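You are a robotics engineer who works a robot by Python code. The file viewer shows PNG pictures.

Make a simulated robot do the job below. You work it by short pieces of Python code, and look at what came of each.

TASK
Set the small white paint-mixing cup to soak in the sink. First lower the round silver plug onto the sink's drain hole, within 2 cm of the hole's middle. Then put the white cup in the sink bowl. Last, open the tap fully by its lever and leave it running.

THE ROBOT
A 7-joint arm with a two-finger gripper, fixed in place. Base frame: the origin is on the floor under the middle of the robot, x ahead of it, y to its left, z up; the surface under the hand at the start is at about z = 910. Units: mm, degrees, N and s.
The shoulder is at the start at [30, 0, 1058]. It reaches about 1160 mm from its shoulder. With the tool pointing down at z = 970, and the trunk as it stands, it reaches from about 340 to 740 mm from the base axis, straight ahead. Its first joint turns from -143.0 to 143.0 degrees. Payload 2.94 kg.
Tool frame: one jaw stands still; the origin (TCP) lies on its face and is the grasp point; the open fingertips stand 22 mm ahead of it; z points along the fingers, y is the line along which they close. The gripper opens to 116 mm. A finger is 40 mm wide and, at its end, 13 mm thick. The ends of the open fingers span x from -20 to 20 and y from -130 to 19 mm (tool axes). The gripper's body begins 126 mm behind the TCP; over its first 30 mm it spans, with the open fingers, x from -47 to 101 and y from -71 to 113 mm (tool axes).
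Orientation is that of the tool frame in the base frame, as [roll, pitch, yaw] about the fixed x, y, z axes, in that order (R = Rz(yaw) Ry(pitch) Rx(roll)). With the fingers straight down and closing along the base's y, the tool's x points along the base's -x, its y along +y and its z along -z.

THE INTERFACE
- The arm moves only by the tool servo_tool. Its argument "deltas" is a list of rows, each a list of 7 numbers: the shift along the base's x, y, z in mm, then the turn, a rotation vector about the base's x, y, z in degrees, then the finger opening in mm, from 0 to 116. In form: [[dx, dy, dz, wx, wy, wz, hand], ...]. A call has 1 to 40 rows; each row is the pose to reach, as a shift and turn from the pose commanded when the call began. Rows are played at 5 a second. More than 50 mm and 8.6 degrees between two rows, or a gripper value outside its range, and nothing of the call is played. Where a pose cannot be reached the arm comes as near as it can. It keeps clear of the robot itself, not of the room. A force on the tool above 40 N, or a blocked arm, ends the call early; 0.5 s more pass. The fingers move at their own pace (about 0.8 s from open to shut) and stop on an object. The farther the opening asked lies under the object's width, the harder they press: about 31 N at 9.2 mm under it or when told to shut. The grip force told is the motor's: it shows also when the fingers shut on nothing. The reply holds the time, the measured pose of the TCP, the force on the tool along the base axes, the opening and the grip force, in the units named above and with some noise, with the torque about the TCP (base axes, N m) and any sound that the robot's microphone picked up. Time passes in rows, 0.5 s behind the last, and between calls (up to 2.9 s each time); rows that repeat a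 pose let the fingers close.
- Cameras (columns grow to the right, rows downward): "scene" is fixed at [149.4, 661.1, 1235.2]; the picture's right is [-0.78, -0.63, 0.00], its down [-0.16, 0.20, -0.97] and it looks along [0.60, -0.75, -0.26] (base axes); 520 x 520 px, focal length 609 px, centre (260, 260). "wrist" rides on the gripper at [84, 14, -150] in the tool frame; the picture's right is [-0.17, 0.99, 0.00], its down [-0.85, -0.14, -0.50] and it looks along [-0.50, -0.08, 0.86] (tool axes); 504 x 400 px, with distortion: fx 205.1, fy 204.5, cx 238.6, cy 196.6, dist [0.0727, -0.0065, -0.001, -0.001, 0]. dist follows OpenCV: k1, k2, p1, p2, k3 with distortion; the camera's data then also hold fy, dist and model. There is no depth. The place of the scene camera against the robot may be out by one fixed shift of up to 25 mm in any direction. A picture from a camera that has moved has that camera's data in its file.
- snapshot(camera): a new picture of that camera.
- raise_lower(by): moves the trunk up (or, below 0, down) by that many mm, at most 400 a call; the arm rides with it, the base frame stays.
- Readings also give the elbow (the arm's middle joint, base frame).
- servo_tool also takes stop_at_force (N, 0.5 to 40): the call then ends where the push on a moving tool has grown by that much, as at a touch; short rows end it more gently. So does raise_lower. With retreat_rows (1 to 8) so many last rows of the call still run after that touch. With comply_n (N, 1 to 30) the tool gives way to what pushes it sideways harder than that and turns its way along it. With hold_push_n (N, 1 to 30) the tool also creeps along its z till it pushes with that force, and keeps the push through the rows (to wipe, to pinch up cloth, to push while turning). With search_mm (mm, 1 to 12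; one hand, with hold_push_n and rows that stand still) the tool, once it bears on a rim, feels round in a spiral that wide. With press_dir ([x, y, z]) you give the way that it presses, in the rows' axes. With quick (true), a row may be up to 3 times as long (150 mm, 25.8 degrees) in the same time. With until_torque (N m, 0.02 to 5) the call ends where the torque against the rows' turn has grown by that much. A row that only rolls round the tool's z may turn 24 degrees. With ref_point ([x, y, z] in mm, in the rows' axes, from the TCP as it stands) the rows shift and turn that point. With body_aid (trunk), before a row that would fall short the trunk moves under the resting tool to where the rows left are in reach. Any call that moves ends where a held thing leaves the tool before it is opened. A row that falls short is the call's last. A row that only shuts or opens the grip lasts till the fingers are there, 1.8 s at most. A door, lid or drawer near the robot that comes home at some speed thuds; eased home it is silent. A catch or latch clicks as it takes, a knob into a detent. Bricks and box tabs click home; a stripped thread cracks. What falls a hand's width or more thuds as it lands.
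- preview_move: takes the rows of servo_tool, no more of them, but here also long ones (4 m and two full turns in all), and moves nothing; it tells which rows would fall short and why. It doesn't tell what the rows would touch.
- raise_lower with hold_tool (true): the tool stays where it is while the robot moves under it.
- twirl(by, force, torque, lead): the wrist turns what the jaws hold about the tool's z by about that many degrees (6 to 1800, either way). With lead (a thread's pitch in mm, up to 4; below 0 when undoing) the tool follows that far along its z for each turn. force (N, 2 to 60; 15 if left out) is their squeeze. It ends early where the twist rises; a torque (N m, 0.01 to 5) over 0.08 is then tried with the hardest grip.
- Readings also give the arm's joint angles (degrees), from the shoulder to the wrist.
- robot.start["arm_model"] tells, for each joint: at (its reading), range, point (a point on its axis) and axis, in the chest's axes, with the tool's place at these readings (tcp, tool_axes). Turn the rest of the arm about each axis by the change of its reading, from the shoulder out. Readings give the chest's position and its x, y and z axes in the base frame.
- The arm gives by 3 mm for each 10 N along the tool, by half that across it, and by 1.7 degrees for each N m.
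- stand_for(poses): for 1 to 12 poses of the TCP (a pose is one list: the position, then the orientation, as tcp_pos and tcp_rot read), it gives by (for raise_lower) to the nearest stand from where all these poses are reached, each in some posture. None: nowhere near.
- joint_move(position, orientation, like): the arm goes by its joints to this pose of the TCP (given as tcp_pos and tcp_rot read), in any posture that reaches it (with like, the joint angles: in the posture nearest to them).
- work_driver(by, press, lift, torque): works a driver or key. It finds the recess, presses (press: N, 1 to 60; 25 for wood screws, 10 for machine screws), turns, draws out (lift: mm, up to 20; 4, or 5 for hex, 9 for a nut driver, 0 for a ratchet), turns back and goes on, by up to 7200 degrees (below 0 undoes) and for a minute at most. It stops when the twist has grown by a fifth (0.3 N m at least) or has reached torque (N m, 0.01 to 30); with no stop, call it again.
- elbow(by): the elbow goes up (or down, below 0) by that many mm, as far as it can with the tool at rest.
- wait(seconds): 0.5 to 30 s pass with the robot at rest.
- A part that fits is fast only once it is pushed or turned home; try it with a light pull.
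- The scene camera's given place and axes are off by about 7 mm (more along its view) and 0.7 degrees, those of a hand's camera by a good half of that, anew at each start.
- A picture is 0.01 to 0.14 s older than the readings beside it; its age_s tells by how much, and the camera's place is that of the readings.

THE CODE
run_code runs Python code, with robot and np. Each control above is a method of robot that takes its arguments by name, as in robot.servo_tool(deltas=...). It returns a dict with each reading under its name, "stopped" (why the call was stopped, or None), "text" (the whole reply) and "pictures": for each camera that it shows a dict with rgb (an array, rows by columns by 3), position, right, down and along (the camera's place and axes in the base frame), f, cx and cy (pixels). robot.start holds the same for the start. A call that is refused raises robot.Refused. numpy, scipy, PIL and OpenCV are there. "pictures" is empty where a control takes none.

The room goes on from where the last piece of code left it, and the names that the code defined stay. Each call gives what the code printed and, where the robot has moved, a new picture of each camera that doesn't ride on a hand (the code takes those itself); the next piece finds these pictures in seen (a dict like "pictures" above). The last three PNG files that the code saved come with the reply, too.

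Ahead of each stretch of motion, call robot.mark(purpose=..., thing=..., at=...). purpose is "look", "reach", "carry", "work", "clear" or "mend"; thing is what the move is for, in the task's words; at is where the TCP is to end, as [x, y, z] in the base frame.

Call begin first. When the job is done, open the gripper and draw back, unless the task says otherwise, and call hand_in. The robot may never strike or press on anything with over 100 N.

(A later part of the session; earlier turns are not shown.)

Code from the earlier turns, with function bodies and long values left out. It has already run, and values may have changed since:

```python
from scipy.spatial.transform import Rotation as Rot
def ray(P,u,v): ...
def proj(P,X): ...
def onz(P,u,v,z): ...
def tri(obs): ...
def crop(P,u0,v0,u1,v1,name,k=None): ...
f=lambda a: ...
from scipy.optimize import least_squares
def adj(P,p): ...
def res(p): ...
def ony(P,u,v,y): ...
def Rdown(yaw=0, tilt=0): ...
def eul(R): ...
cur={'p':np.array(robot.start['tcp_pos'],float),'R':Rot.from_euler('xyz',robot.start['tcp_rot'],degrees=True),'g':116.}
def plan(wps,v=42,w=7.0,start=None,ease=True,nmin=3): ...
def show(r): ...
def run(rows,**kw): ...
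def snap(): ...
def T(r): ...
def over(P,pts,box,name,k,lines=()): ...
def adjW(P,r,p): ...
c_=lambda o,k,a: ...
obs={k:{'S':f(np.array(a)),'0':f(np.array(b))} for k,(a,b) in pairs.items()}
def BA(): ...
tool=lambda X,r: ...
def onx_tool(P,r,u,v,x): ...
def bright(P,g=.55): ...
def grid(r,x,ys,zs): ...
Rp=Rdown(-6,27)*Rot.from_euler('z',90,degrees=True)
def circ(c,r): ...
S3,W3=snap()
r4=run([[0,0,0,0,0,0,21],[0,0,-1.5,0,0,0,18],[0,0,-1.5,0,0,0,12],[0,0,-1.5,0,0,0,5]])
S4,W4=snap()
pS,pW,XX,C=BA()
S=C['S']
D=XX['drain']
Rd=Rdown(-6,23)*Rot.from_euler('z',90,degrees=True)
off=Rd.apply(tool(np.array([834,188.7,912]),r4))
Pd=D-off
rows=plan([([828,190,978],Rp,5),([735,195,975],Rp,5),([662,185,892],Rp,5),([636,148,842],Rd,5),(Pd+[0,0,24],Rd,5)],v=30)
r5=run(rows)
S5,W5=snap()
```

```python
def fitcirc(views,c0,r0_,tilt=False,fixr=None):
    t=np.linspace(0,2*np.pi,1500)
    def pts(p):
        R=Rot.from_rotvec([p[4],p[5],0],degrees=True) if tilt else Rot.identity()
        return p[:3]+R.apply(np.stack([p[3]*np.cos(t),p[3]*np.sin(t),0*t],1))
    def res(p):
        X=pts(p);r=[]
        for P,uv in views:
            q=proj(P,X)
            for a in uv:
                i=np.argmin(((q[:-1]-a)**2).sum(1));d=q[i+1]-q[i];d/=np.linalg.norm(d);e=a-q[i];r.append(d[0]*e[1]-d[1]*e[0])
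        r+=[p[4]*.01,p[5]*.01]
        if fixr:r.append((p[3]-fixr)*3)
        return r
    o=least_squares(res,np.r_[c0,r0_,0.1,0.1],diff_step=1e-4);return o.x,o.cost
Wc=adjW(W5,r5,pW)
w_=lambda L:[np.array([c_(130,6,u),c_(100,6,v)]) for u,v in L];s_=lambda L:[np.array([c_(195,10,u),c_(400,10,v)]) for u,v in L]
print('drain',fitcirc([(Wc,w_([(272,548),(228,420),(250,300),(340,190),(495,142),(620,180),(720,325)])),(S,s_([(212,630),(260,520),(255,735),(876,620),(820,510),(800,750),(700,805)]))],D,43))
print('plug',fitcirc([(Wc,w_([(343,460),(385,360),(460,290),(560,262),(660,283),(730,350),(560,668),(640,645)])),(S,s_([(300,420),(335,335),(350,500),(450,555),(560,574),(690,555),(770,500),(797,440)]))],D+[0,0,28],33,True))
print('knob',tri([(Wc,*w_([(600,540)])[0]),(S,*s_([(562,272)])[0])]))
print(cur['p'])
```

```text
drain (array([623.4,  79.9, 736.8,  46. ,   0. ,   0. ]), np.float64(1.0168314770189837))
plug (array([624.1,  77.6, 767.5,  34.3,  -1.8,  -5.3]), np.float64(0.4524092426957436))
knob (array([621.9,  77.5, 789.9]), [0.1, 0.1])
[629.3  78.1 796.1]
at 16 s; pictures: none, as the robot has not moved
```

```python
Rd2=Rdown(-6,19)*Rot.from_euler('z',90,degrees=True)
robot.mark(purpose='carry',thing='round silver plug',at=[631,79,769])
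rows=plan([([630.7,80.3,779],Rd2,5),([630.7,80.3,762],Rd2,5)],v=3.5,ease=False)
r6=run(rows,stop_at_force=2.5);S6,W6=snap()
crop(bright(W6,.7),130,100,330,260,'b.png',6);crop(bright(S6,.7),195,400,305,500,'c.png',10)
```

```text
time: 18.5
tcp_pos: [630.7, 77.2, 769.5]
tcp_rot: [160.8, -0.3, 84.0]
wrist_force: [-0.6, -0.8, 0.1]
moment: [0.0, 0.01, -0.04]
opening: 19.4
grip_force: 26.4
joint angles: [-1.9, 21.3, -9.7, 23.9, 6.8, 0.5, 110.0]
elbow: [449.7, 90.7, 1270.4]
joints allow a turn about the tool's z of: [90.0, -360.0]
trunk travel left (down, up): [-236.0, 254.0]
chest position: [2.4, -0.0, 1143.4]
chest axes: [[1.0, 0.0, -0.0021], [0.0, 1.0, -0.0004], [0.0021, 0.0004, 1.0]]
stopped in row 10: the force on the tool changed by as much as was asked; the commanded pose now lies on the row's line, as far along as the tool got
b.png origin 130 100 k 6
c.png origin 195 400 k 10
at 18 s; pictures: scene, b.png, c.png
```

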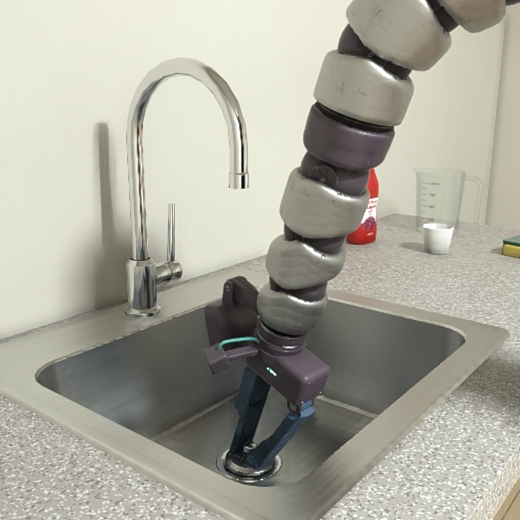

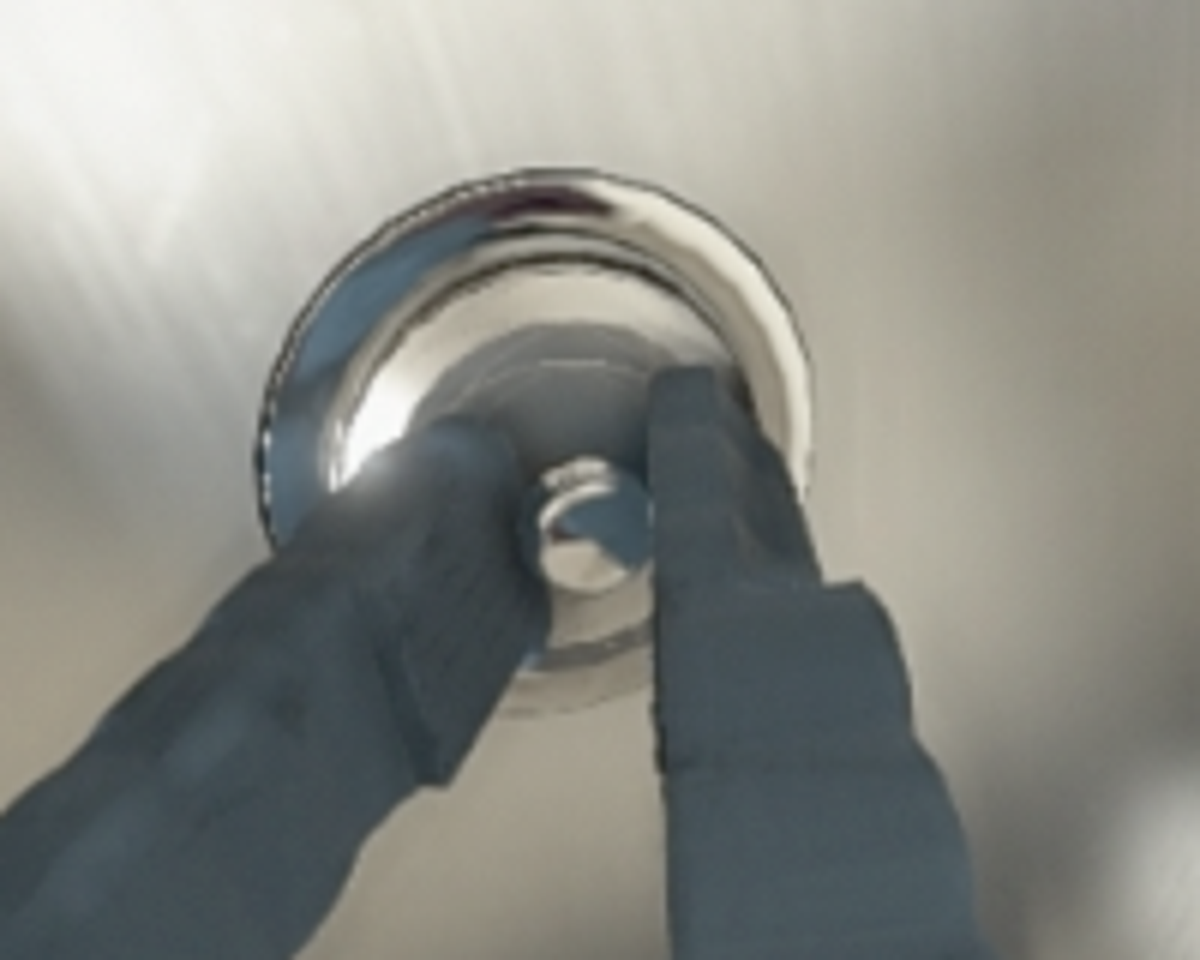

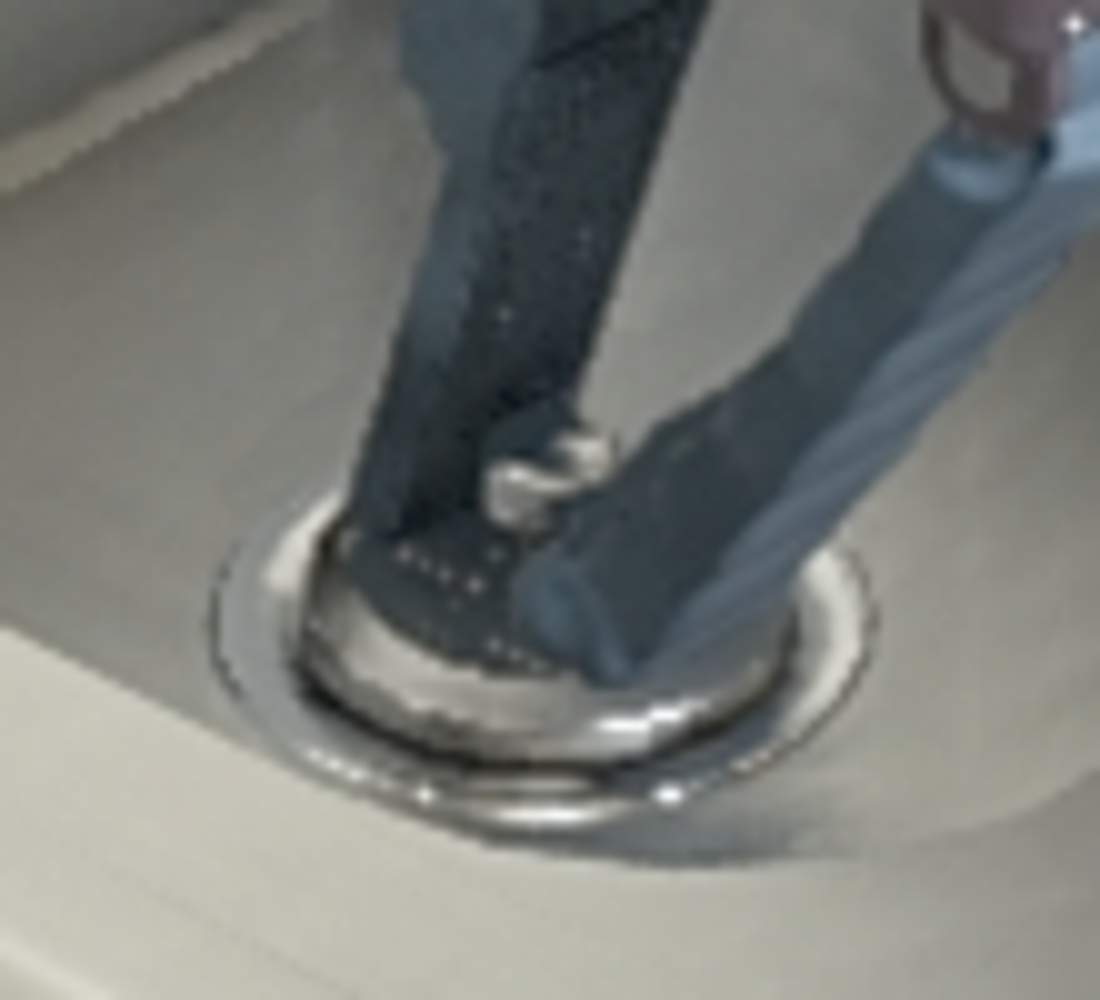

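```python
cw=lambda L:[np.array([c_(110,17,u),c_(150,17,v)]) for u,v in L];cs=lambda L:[np.array([c_(400,15,u),c_(200,15,v)]) for u,v in L]
rimW0=cw([(258,570),(300,480),(380,440),(290,700),(400,795),(560,835),(690,790),(750,690)]);rimS=cs([(342,385),(480,343),(812,405),(620,440),(450,428)])
print(fitcirc([(C['0'],rimW0),(S,rimS)],XX['cuprim'],32))
def boxpts(x0,x1,y0,y1,z0,z1,n=4):
    return np.array([[x,y,z] for x in np.linspace(x0,x1,n) for y in np.linspace(y0,y1,n) for z in np.linspace(z0,z1,n)])
def handpts(g,fing=True):
    t=np.linspace(0,2*np.pi,16,endpoint=False)
    P=[boxpts(-47,47,60,120,-190,-122),boxpts(-20,20,30,108,-212,-180),boxpts(66,103,-4,32,-170,-132),boxpts(-35,35,-80,30,-175,-122)]
    P+=[np.stack([r*np.cos(t),r*np.sin(t),0*t+z],1) for r,z in[(52,-200),(55,-240),(60,-290)]]
    if fing:
        P+=[boxpts(-20,20,0,13,-30,22),boxpts(-20,20,0,30,-122,-30)]
        for s_ in np.linspace(0,1,7):
            y=-45*(1-s_)-g*s_;z=-122*(1-s_)+14*s_;P.append(boxpts(-21,21,y-20,y,z,z,3))
    return np.vstack(P)
a_=np.linspace(0,np.pi,25)
tap=np.vstack([[[826,82,z] for z in np.linspace(912,1160,25)],np.stack([732+94*np.cos(a_),80+0*a_,1160+94*np.sin(a_)],1),[[638,78,z] for z in np.linspace(1160,1115,6)]])
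bot=np.array([[798,-525,z] for z in np.linspace(910,1110,10)])
def clear(X):
    d={}
    d['tap']=np.linalg.norm(X[:,None]-tap,axis=2).min()-15
    d['bottle']=np.linalg.norm(X[:,None]-bot,axis=2).min()-40
    d['wall']=897-X[:,0].max()
    q=np.abs(X[:,:2]-[592,79])-[186-65,230-65];sd=65-(np.linalg.norm(np.maximum(q,0),axis=1)+np.minimum(q.max(1),0))-np.clip(912-X[:,2],0,200)*.05
    h=X[:,2]-912
    d['counter']=np.where(sd>0,np.where(h>0,np.hypot(sd,h),sd),h).min()
    return d
def check(rows,extra=None,start=None,fing=True):
    st=start or cur;out={}
    for i,l in enumerate(rows):
        H=handpts(max(l[6],20),fing)
        if extra is not None:H=np.vstack([H,extra])
        X=st['p']+l[:3]+(Rot.from_rotvec(l[3:6],degrees=True)*st['R']).apply(H)
        for k,v in clear(X).items():out.setdefault(k,[]).append(int(v))
    for k in out:print(k,min(out[k]),out[k] if min(out[k])<80 else '')
Rc=Rdown(-35,25)
CR=XX['cuprim'];Pc=CR-Rc.apply([0,-32,-15]);print(Pc)
pre=Pc+Rc.apply([0,10,-62])
st={'p':cur['p']+[2,0,2],'R':cur['R'],'g':28}
rows=plan([([630,76,805],cur['R'],31),([585,-5,880],Rdown(-8,20)*Rot.from_euler('z',80,degrees=True),40),([555,-80,985],Rdown(-14,21)*Rot.from_euler('z',62,degrees=True),55),([575,-290,1050],Rdown(-26,23)*Rot.from_euler('z',25,degrees=True),78),(pre,Rc,90)],start=st)
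rows=[[0,0,0,0,0,0,24],[2,0,2,0,0,0,28]]+[[l[0]+2,l[1],l[2]+2]+l[3:] for l in rows]
check(rows)
print(len(rows),robot.preview_move(deltas=rows+[list(map(float,Pc-cur['p']))+rows[-1][3:]])['text'])
```

```text
(array([ 631.8, -548. ,  965.2,   31.3,    0. ,    0. ]), np.float64(0.29195967569273745))
[ 654.8 -524.9  951.8]
tap 14 [54, 51, 42, 34, 25, 23, 14, 27, 41, 60, 85, 113, 142, 174, 207, 240, 272, 303, 334, 365, 386, 396]
bottle 90 
wall 186 
counter 50 [70, 69, 73, 90, 89, 82, 83, 89, 65, 50, 55, 67, 80, 92, 99, 102, 102, 100, 93, 82, 72, 67]
22 every row is in reach
at 18 s; pictures: scene
```

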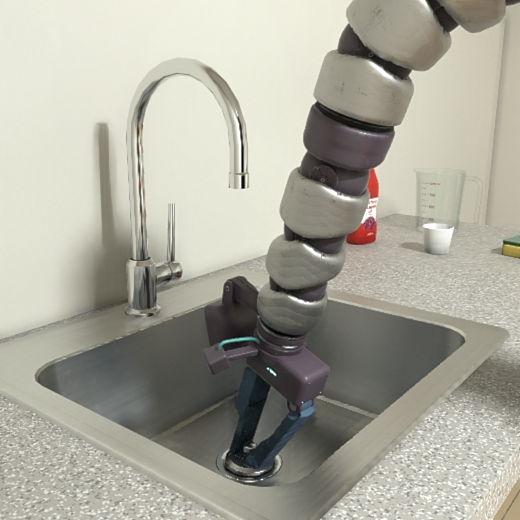

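```python
rows=plan([([623,77,801],cur['R'],31),([566,10,862],Rdown(-8,22)*Rot.from_euler('z',82,degrees=True),40),([535,-75,985],Rdown(-14,22)*Rot.from_euler('z',62,degrees=True),55),([570,-290,1050],Rdown(-26,23)*Rot.from_euler('z',25,degrees=True),78),(pre,Rc,90)],start=st)
check(rows,start=st)
robot.mark(purpose='clear',thing='round silver plug',at=[633,77,772])
run([[0,0,0,0,0,0,24],[2,0,2,0,0,0,28]])
pv=robot.preview_move(deltas=rows)['text'];print(pv)
assert 'every row' in pv
robot.mark(purpose='reach',thing='small white paint-mixing cup',at=[float(a) for a in Pc])
r7=run(rows);S7,W7=snap()
crop(S7,0,0,520,520,'a.png',3);crop(W7,0,0,504,400,'b.png',3);crop(bright(S7,.7),195,400,305,500,'c.png',10)
```

```text
tap 32 [44, 45, 34, 34, 32, 40, 47, 65, 89, 115, 143, 173, 206, 238, 270, 302, 333, 365, 386, 396]
bottle 90 
wall 190 
counter 52 [76, 83, 65, 52, 60, 66, 67, 53, 56, 66, 80, 91, 99, 102, 102, 100, 93, 82, 72, 67]
time: 19.4
tcp_pos: [633.5, 78.7, 772.5]
tcp_rot: [161.3, -0.3, 84.0]
wrist_force: [0.7, -0.2, 2.6]
moment: [0.04, 0.1, -0.01]
opening: 27.8
grip_force: 0.0
joint angles: [-1.6, 21.3, -9.8, 23.5, 6.8, 1.2, 110.0]
elbow: [452.4, 90.2, 1271.9]
joints allow a turn about the tool's z of: [90.0, -350.0]
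trunk travel left (down, up): [-236.0, 254.0]
chest position: [2.3, -0.1, 1143.4]
chest axes: [[1.0, 0.0, -0.002], [0.0, 1.0, -0.0004], [0.002, 0.0004, 1.0]]
every row is in reach
time: 24.5
tcp_pos: [640.0, -499.8, 1007.4]
tcp_rot: [-180.0, 25.3, 144.8]
wrist_force: [-0.4, 0.2, -0.1]
moment: [0.04, -0.03, 0.02]
opening: 90.2
grip_force: 0.1
joint angles: [8.6, 21.8, 21.9, 6.7, -10.9, 18.9, -14.0]
elbow: [379.6, -265.4, 1346.2]
joints allow a turn about the tool's z of: [190.0, -160.0]
trunk travel left (down, up): [-236.0, 254.0]
chest position: [3.0, -1.0, 1142.5]
chest axes: [[1.0, 0.0, -0.002], [0.0, 1.0, 0.0016], [0.002, -0.0016, 1.0]]
a.png origin 0 0 k 3
b.png origin 0 0 k 3
c.png origin 195 400 k 10
at 25 s; pictures: scene, a.png, b.png, c.png
```

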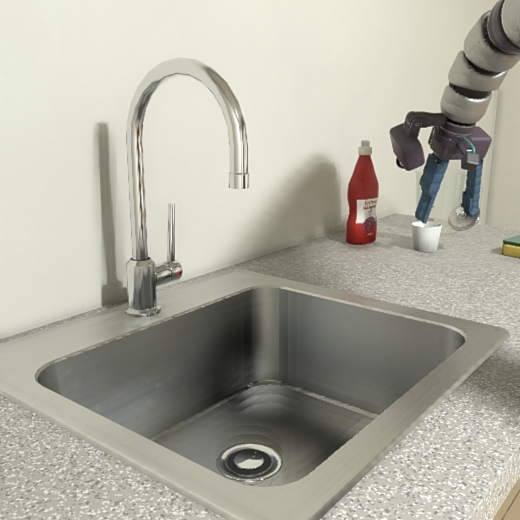

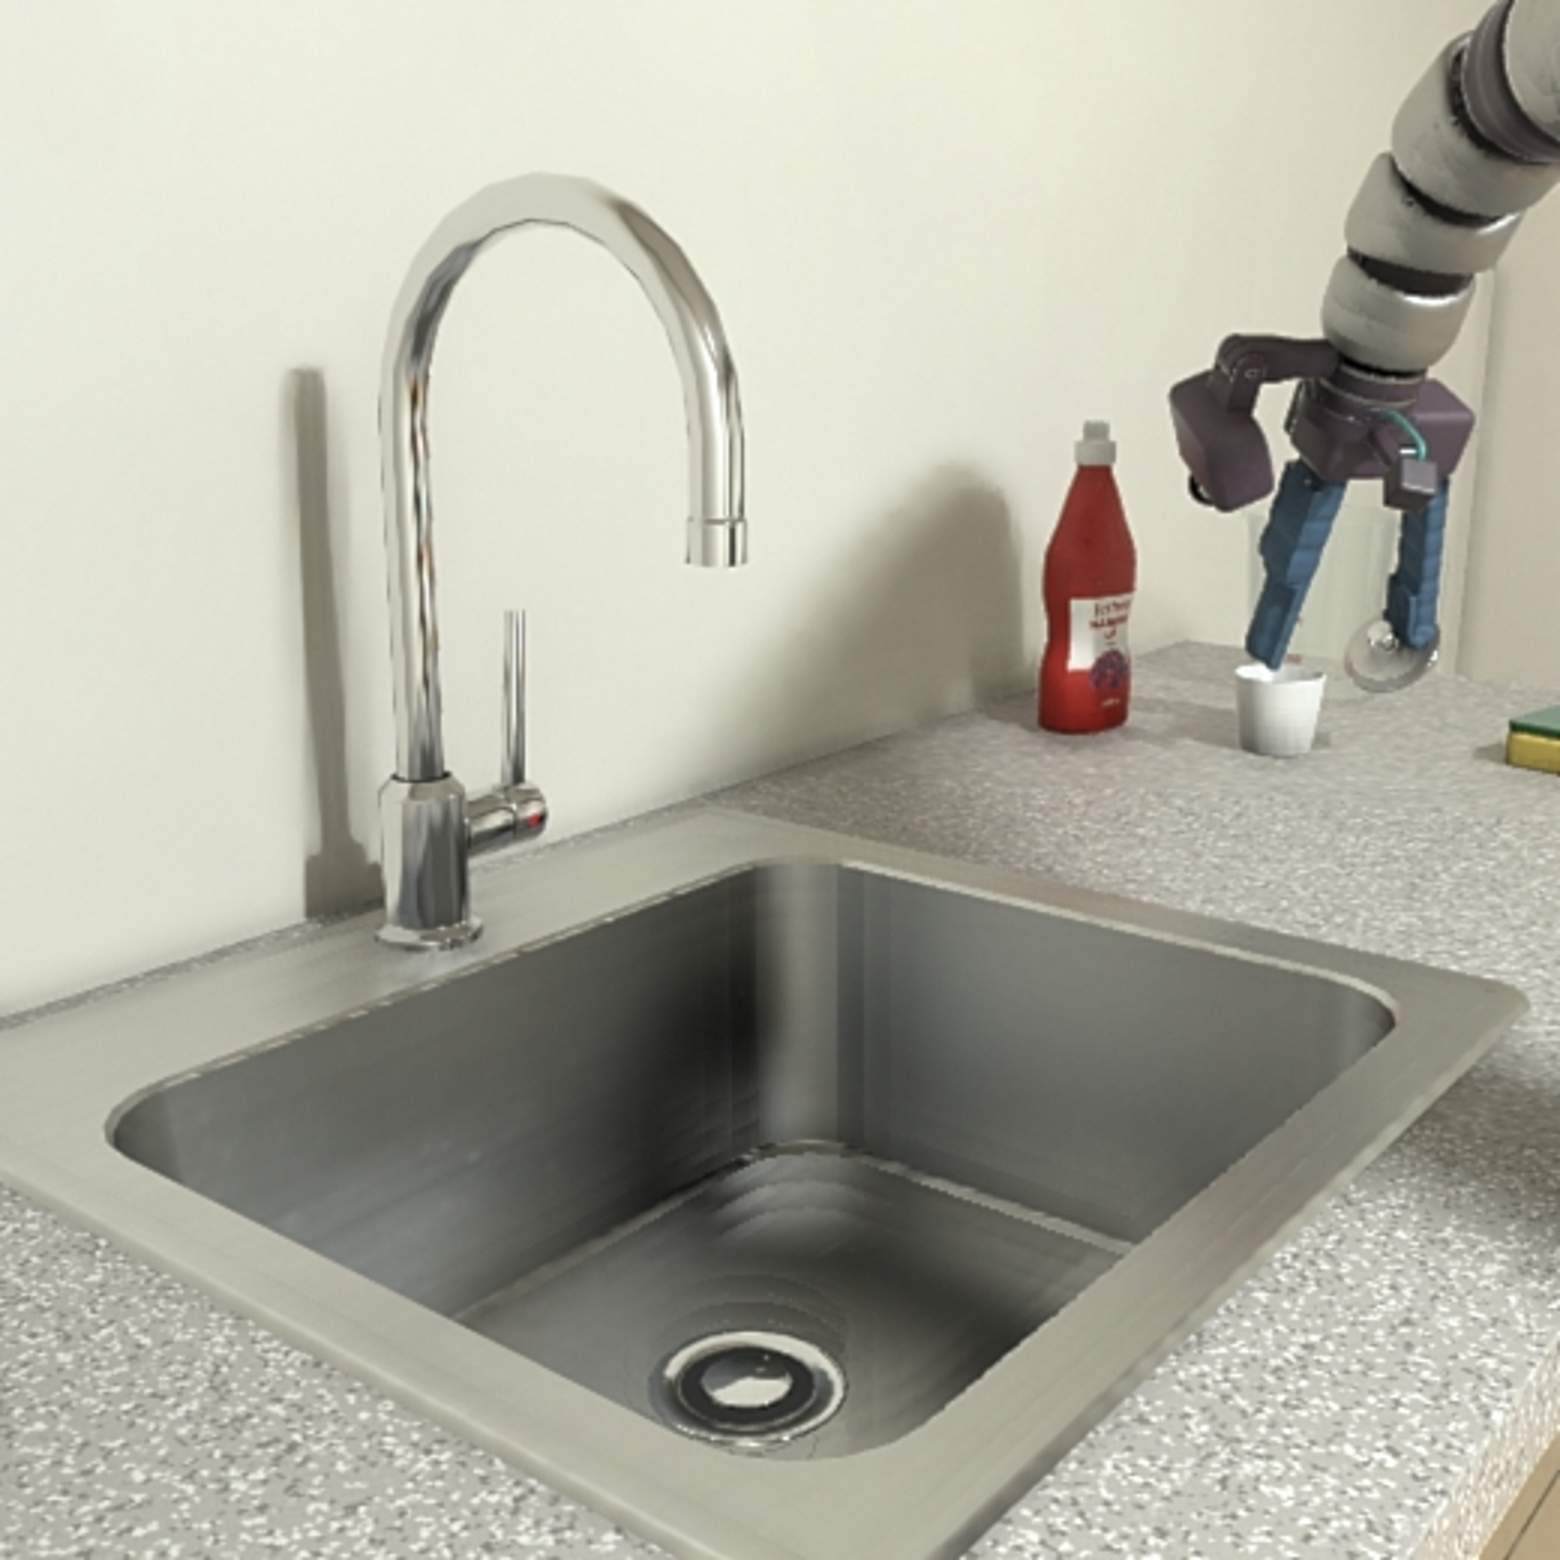

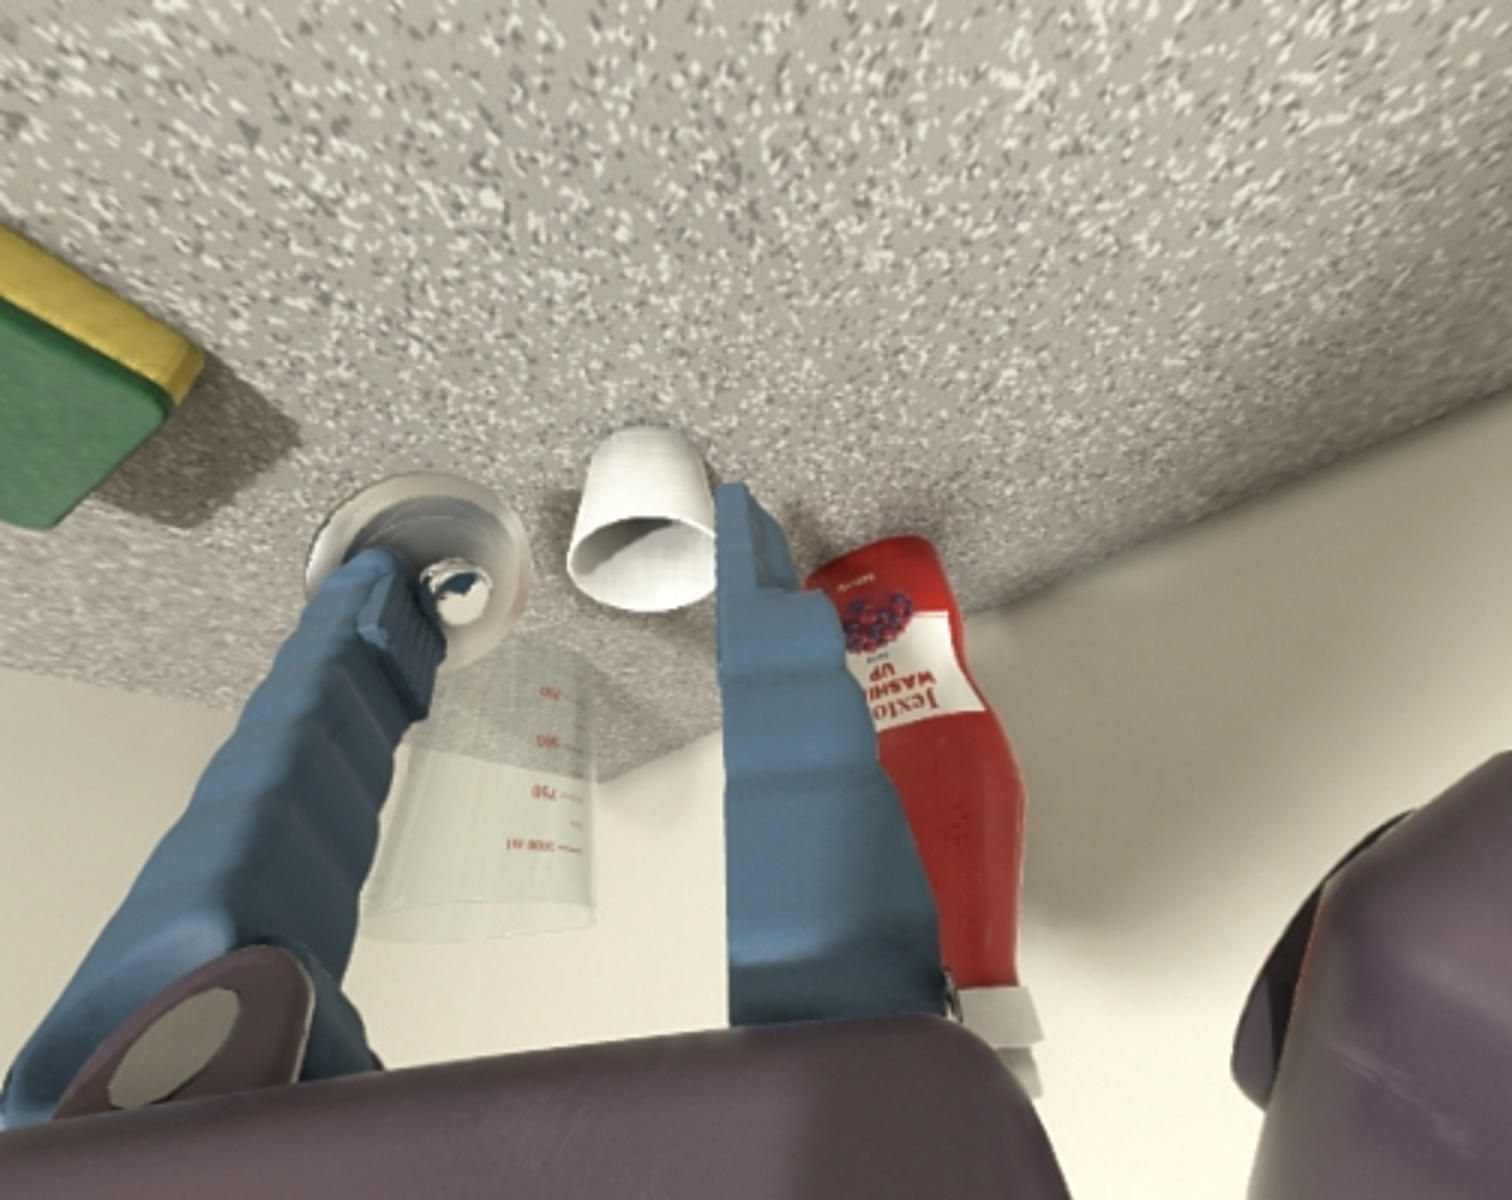

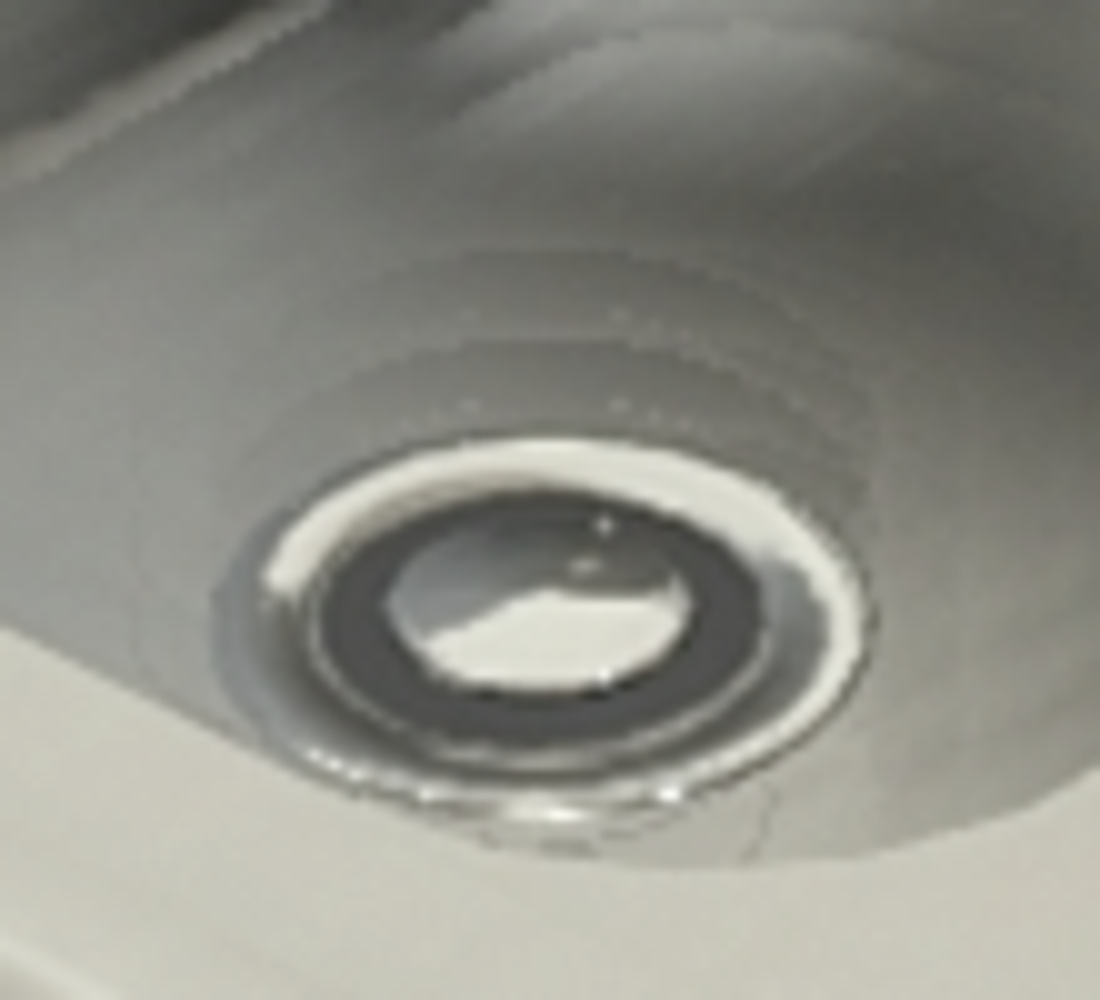

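```python
crop(bright(W7,.7),90,140,200,250,'a.png',11);crop(bright(S7,.7),405,180,505,260,'b.png',13)
Wc=adjW(W7,r7,pW)
w3=lambda L:[f(np.array(a)) for a in L]
o_,c=fitcirc([(Wc,w3([(305,570),(330,510),(380,478),(440,472),(495,495),(530,550),(525,610),(490,655)])),(S,w3([(1343,660),(1355,632),(1380,618),(1355,685),(1385,693),(1420,678),(1440,645)]))],T(r7)[0]+T(r7)[1].apply([0,-95,20]),34,True,34.3);print(o_,c,tool(o_[:3],r7))
Kk,e=tri([(Wc,f(466),f(598)),(S,f(1380),f(637))]);print(Kk,e,tool(Kk,r7))
print(fitcirc([(Wc,w3([(567,565),(590,530),(640,515),(700,525),(590,597),(650,612),(700,600)])),(S,w3([(1236,672),(1327,676),(1290,682)]))],CR+[20,0,0],31.3,False,31.3))
```

```text
a.png origin 90 140 k 11
b.png origin 405 180 k 13
[ 591.6 -581.7  984.7   34.3  -50.5    8.3] 2.4565467214352092 [  2.7 -94.8  23.8]
[ 598.3 -571.7  994.7] [0.5, 0.5] [ -1.2 -82.8  14.6]
(array([ 658.7, -552.7,  964.7,   31.2,    0. ,    0. ]), np.float64(0.0954465158981704))
at 25 s; pictures: a.png, b.png
```

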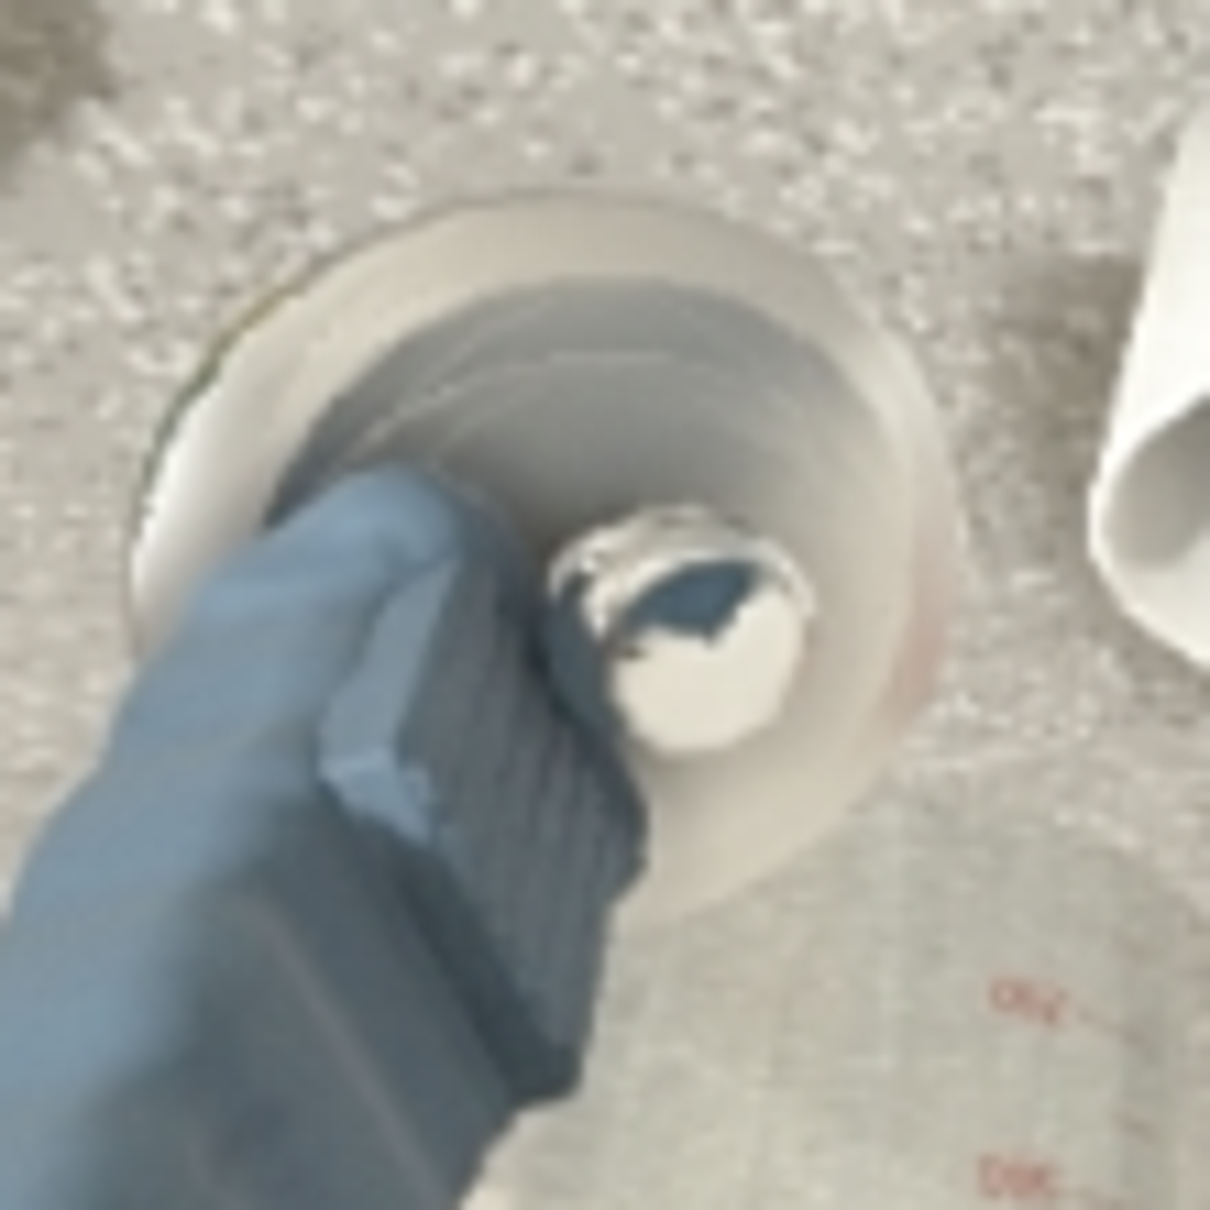

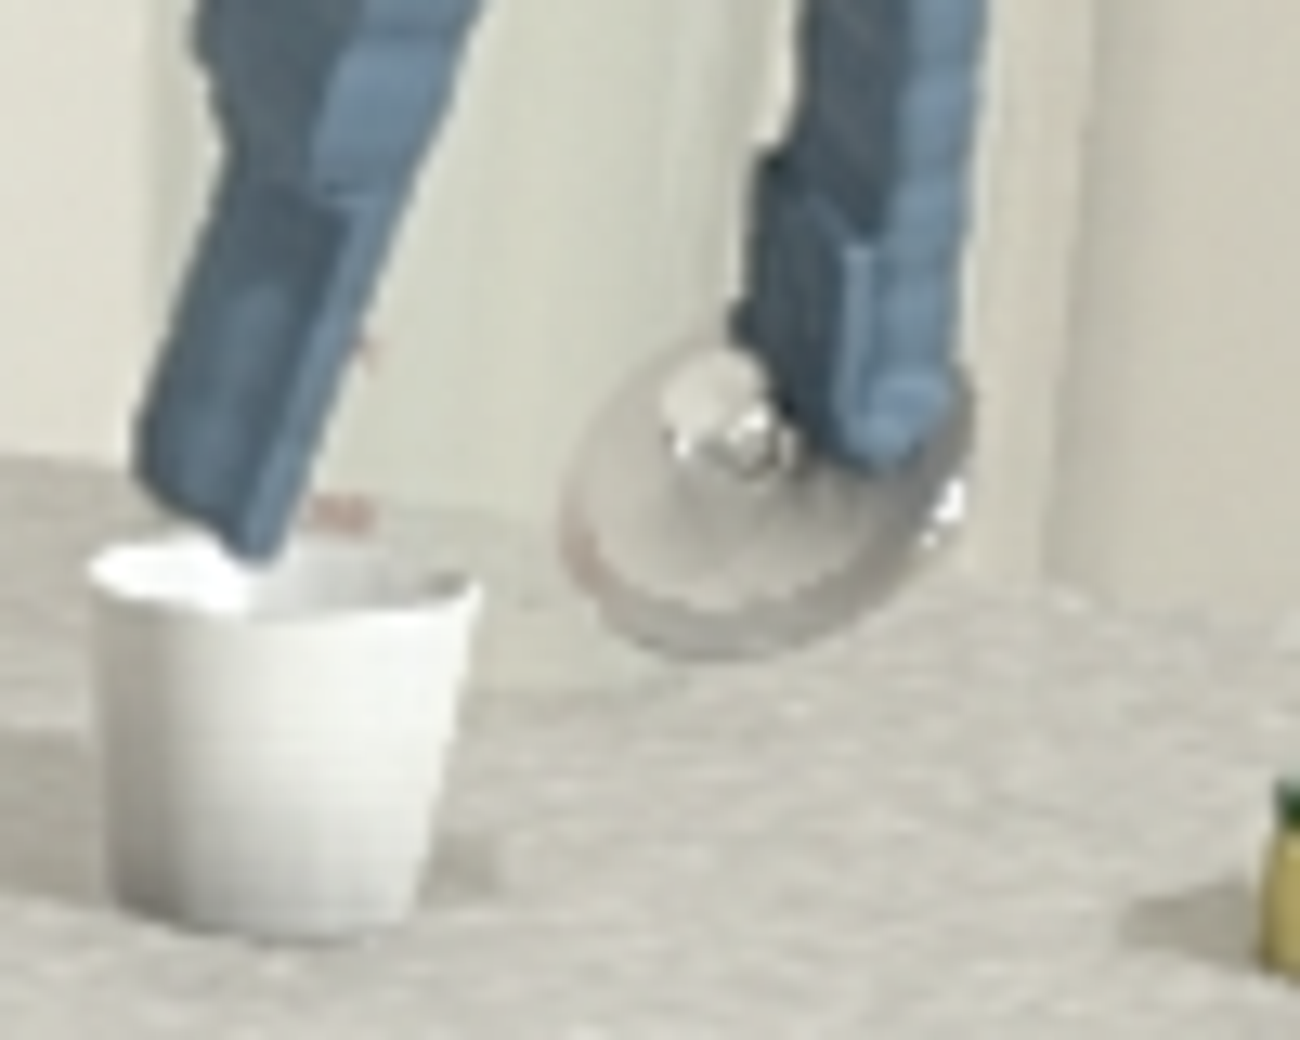

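```python
Z=lambda a:Rot.from_euler('z',a,degrees=True)
YW=5
Rd3=Rdown(YW,19)*Z(90)
rows=plan([([622,-482,1048],Rc,86),([570,-300,1060],Rdown(-24,23)*Z(25),17.5),([535,-75,992],Rdown(-8,22)*Z(62),17.5),([566,15,862],Rdown(0,22)*Z(82),17.5),([630.5,79.5,788],Rd3,17.5)],v=36,w=6)
plugpts=np.array([[34*np.cos(t),-17+32*np.sin(t),28+11*np.sin(t)] for t in np.linspace(0,6.28,12)])
check(rows,plugpts)
pv=robot.preview_move(deltas=rows)['text'];print(len(rows),pv,[round(l[6]) for l in rows])
assert 'every row' in pv
robot.mark(purpose='mend',thing='round silver plug',at=[630.5,79.5,769])
r8=run(rows);S8,W8=snap()
crop(S8,0,0,520,520,'a.png',2);crop(bright(W8,.7),130,100,330,260,'b.png',6);crop(bright(S8,.7),195,400,305,500,'c.png',10)
```

```text
tap 35 [394, 388, 365, 339, 312, 286, 260, 232, 205, 178, 153, 128, 105, 85, 66, 50, 43, 39, 35, 41, 43, 56, 46, 41]
bottle 90 
wall 188 
counter 47 [63, 83, 96, 100, 103, 104, 105, 106, 104, 99, 92, 82, 76, 69, 64, 68, 83, 74, 55, 47, 55, 71, 83, 76]
24 every row is in reach [90, 88, 80, 64, 48, 33, 22, 18, 18, 18, 18, 18, 18, 18, 18, 18, 18, 18, 18, 18, 18, 18, 18, 18]
time: 30.5
tcp_pos: [631.8, 81.7, 787.6]
tcp_rot: [161.4, 0.2, 94.7]
wrist_force: [1.1, 0.6, -0.5]
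moment: [-0.01, -0.01, -0.01]
opening: 22.8
grip_force: 17.1
joint angles: [-6.9, 20.5, -2.0, 24.5, -5.7, 0.7, 101.9]
elbow: [454.0, 68.5, 1289.8]
joints allow a turn about the tool's z of: [130.0, -330.0]
trunk travel left (down, up): [-236.0, 254.0]
chest position: [2.6, 0.0, 1141.2]
chest axes: [[1.0, 0.0, -0.0021], [0.0, 1.0, -0.0004], [0.0021, 0.0004, 1.0]]
a.png origin 0 0 k 2
b.png origin 130 100 k 6
c.png origin 195 400 k 10
at 31 s; pictures: scene, a.png, b.png, c.png
```

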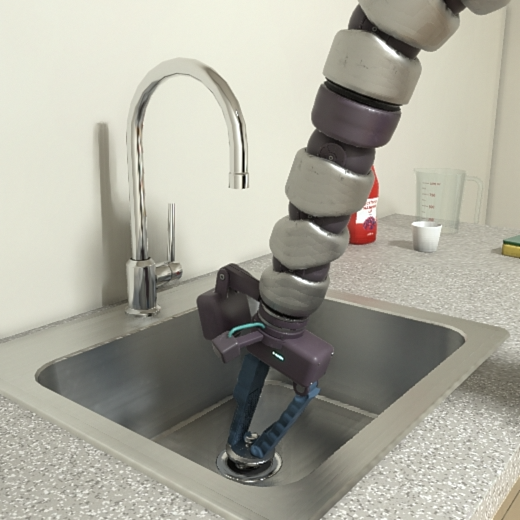

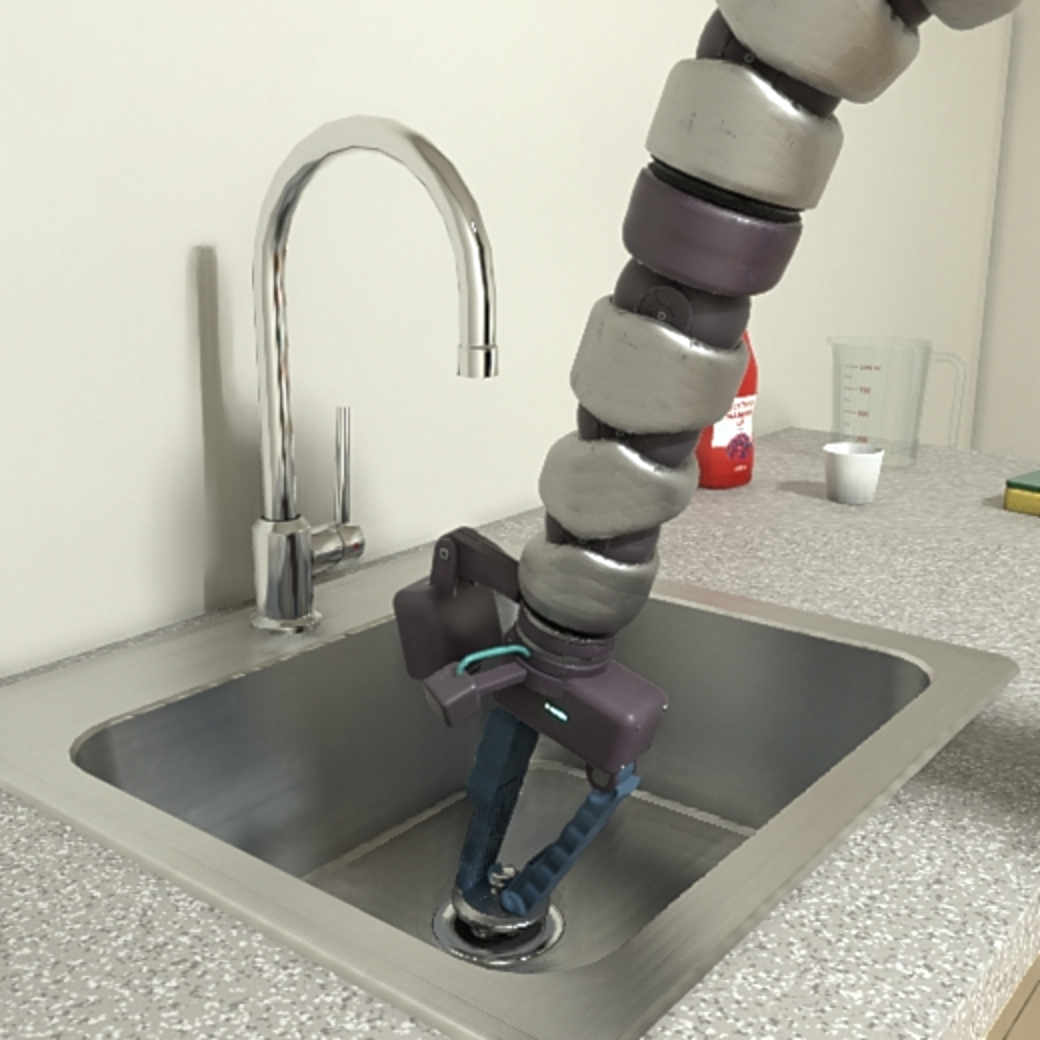

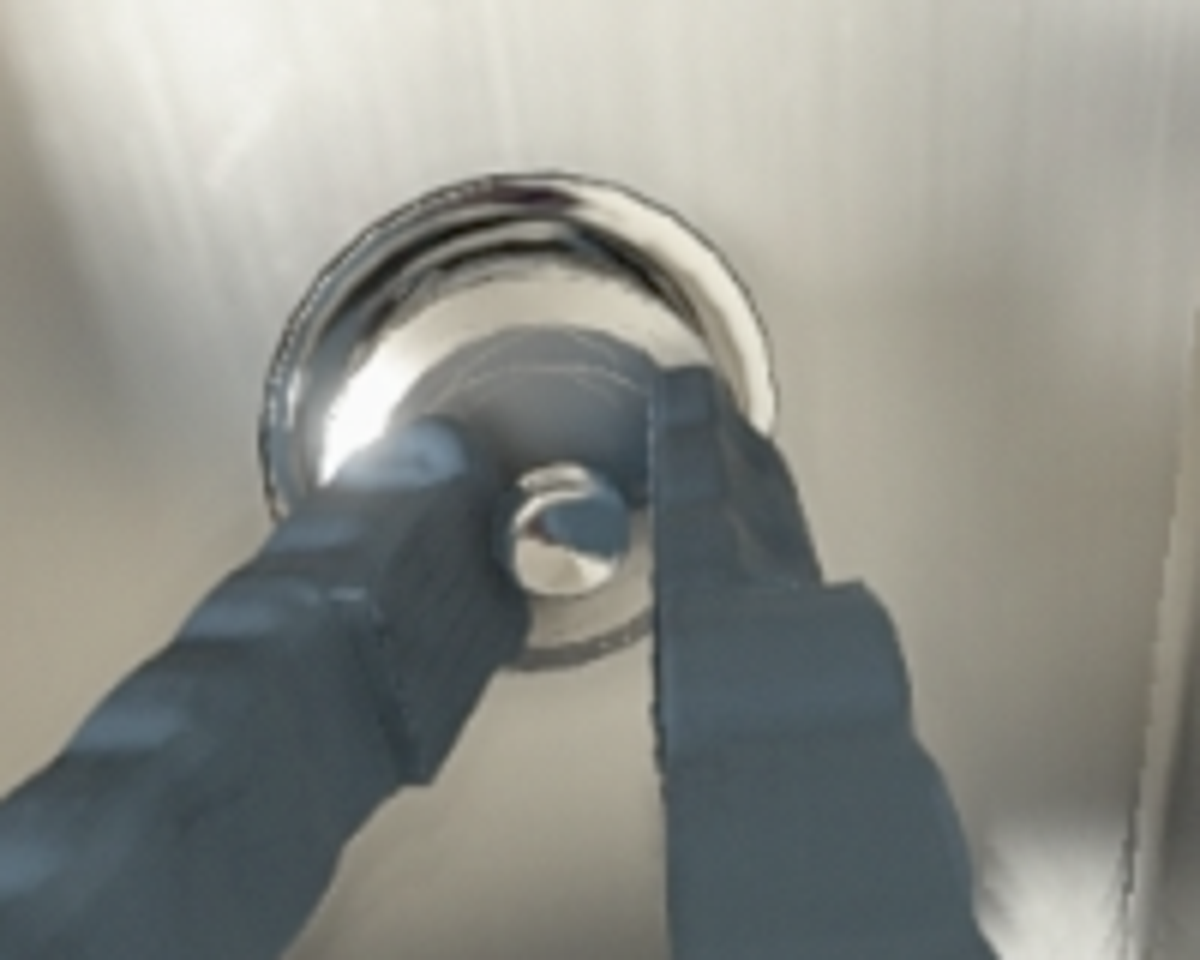

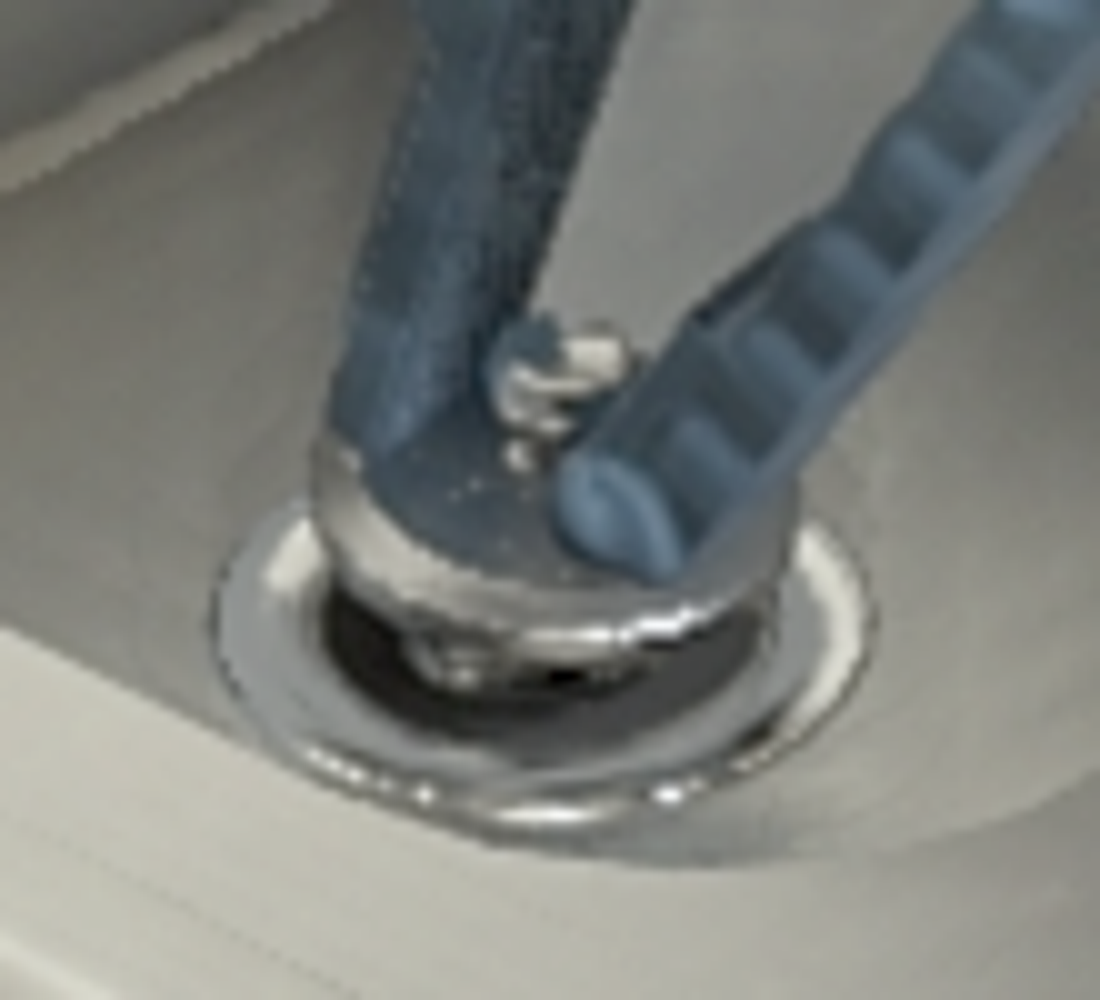

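```python
print('spout',ony(S,f(717),f(565),82),tri([(S,f(717),f(563)),(C['1'],f(75),f(962))]))
cur['p']=np.array(r8['tcp_pos'],float)
robot.mark(purpose='mend',thing='round silver plug',at=[634.5,79,768])
rows=plan([([634.5,79.2,777],Rd3,17.5),([634.5,79.2,760],Rd3,17.5)],v=3.5,ease=False)
r9=run(rows,stop_at_force=6);S9,W9=snap()
p9,R9=T(r9)
over(adj(S9,pS),[p9+R9.apply([0,0,-d]) for d in(0,203,263,335,420)],(150,0,450,500),'a.png',3)
crop(bright(W9,.7),130,100,330,260,'b.png',6);crop(bright(S9,.7),195,400,305,500,'c.png',10)
```

```text
spout [ 635.9   82.  1114.9] (array([ 613.9,  107.2, 1119.4]), [1.2, 1.2])
time: 32.5
tcp_pos: [633.4, 78.9, 771.1]
tcp_rot: [161.4, 0.2, 94.7]
wrist_force: [0.9, 0.7, -0.9]
moment: [-0.02, 0.01, 0.01]
opening: 22.1
grip_force: 15.5
joint angles: [-6.3, 21.4, -2.2, 24.0, -5.8, 0.4, 101.6]
elbow: [457.7, 63.0, 1272.5]
joints allow a turn about the tool's z of: [140.0, -340.0]
trunk travel left (down, up): [-237.0, 253.0]
chest position: [2.7, 0.0, 1141.1]
chest axes: [[1.0, 0.0, -0.0022], [0.0, 1.0, -0.0003], [0.0022, 0.0003, 1.0]]
stopped in row 8: the force on the tool changed by as much as was asked; the commanded pose now lies on the row's line, as far along as the tool got
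b.png origin 130 100 k 6
c.png origin 195 400 k 10
at 33 s; pictures: scene, a.png, b.png, c.png
```

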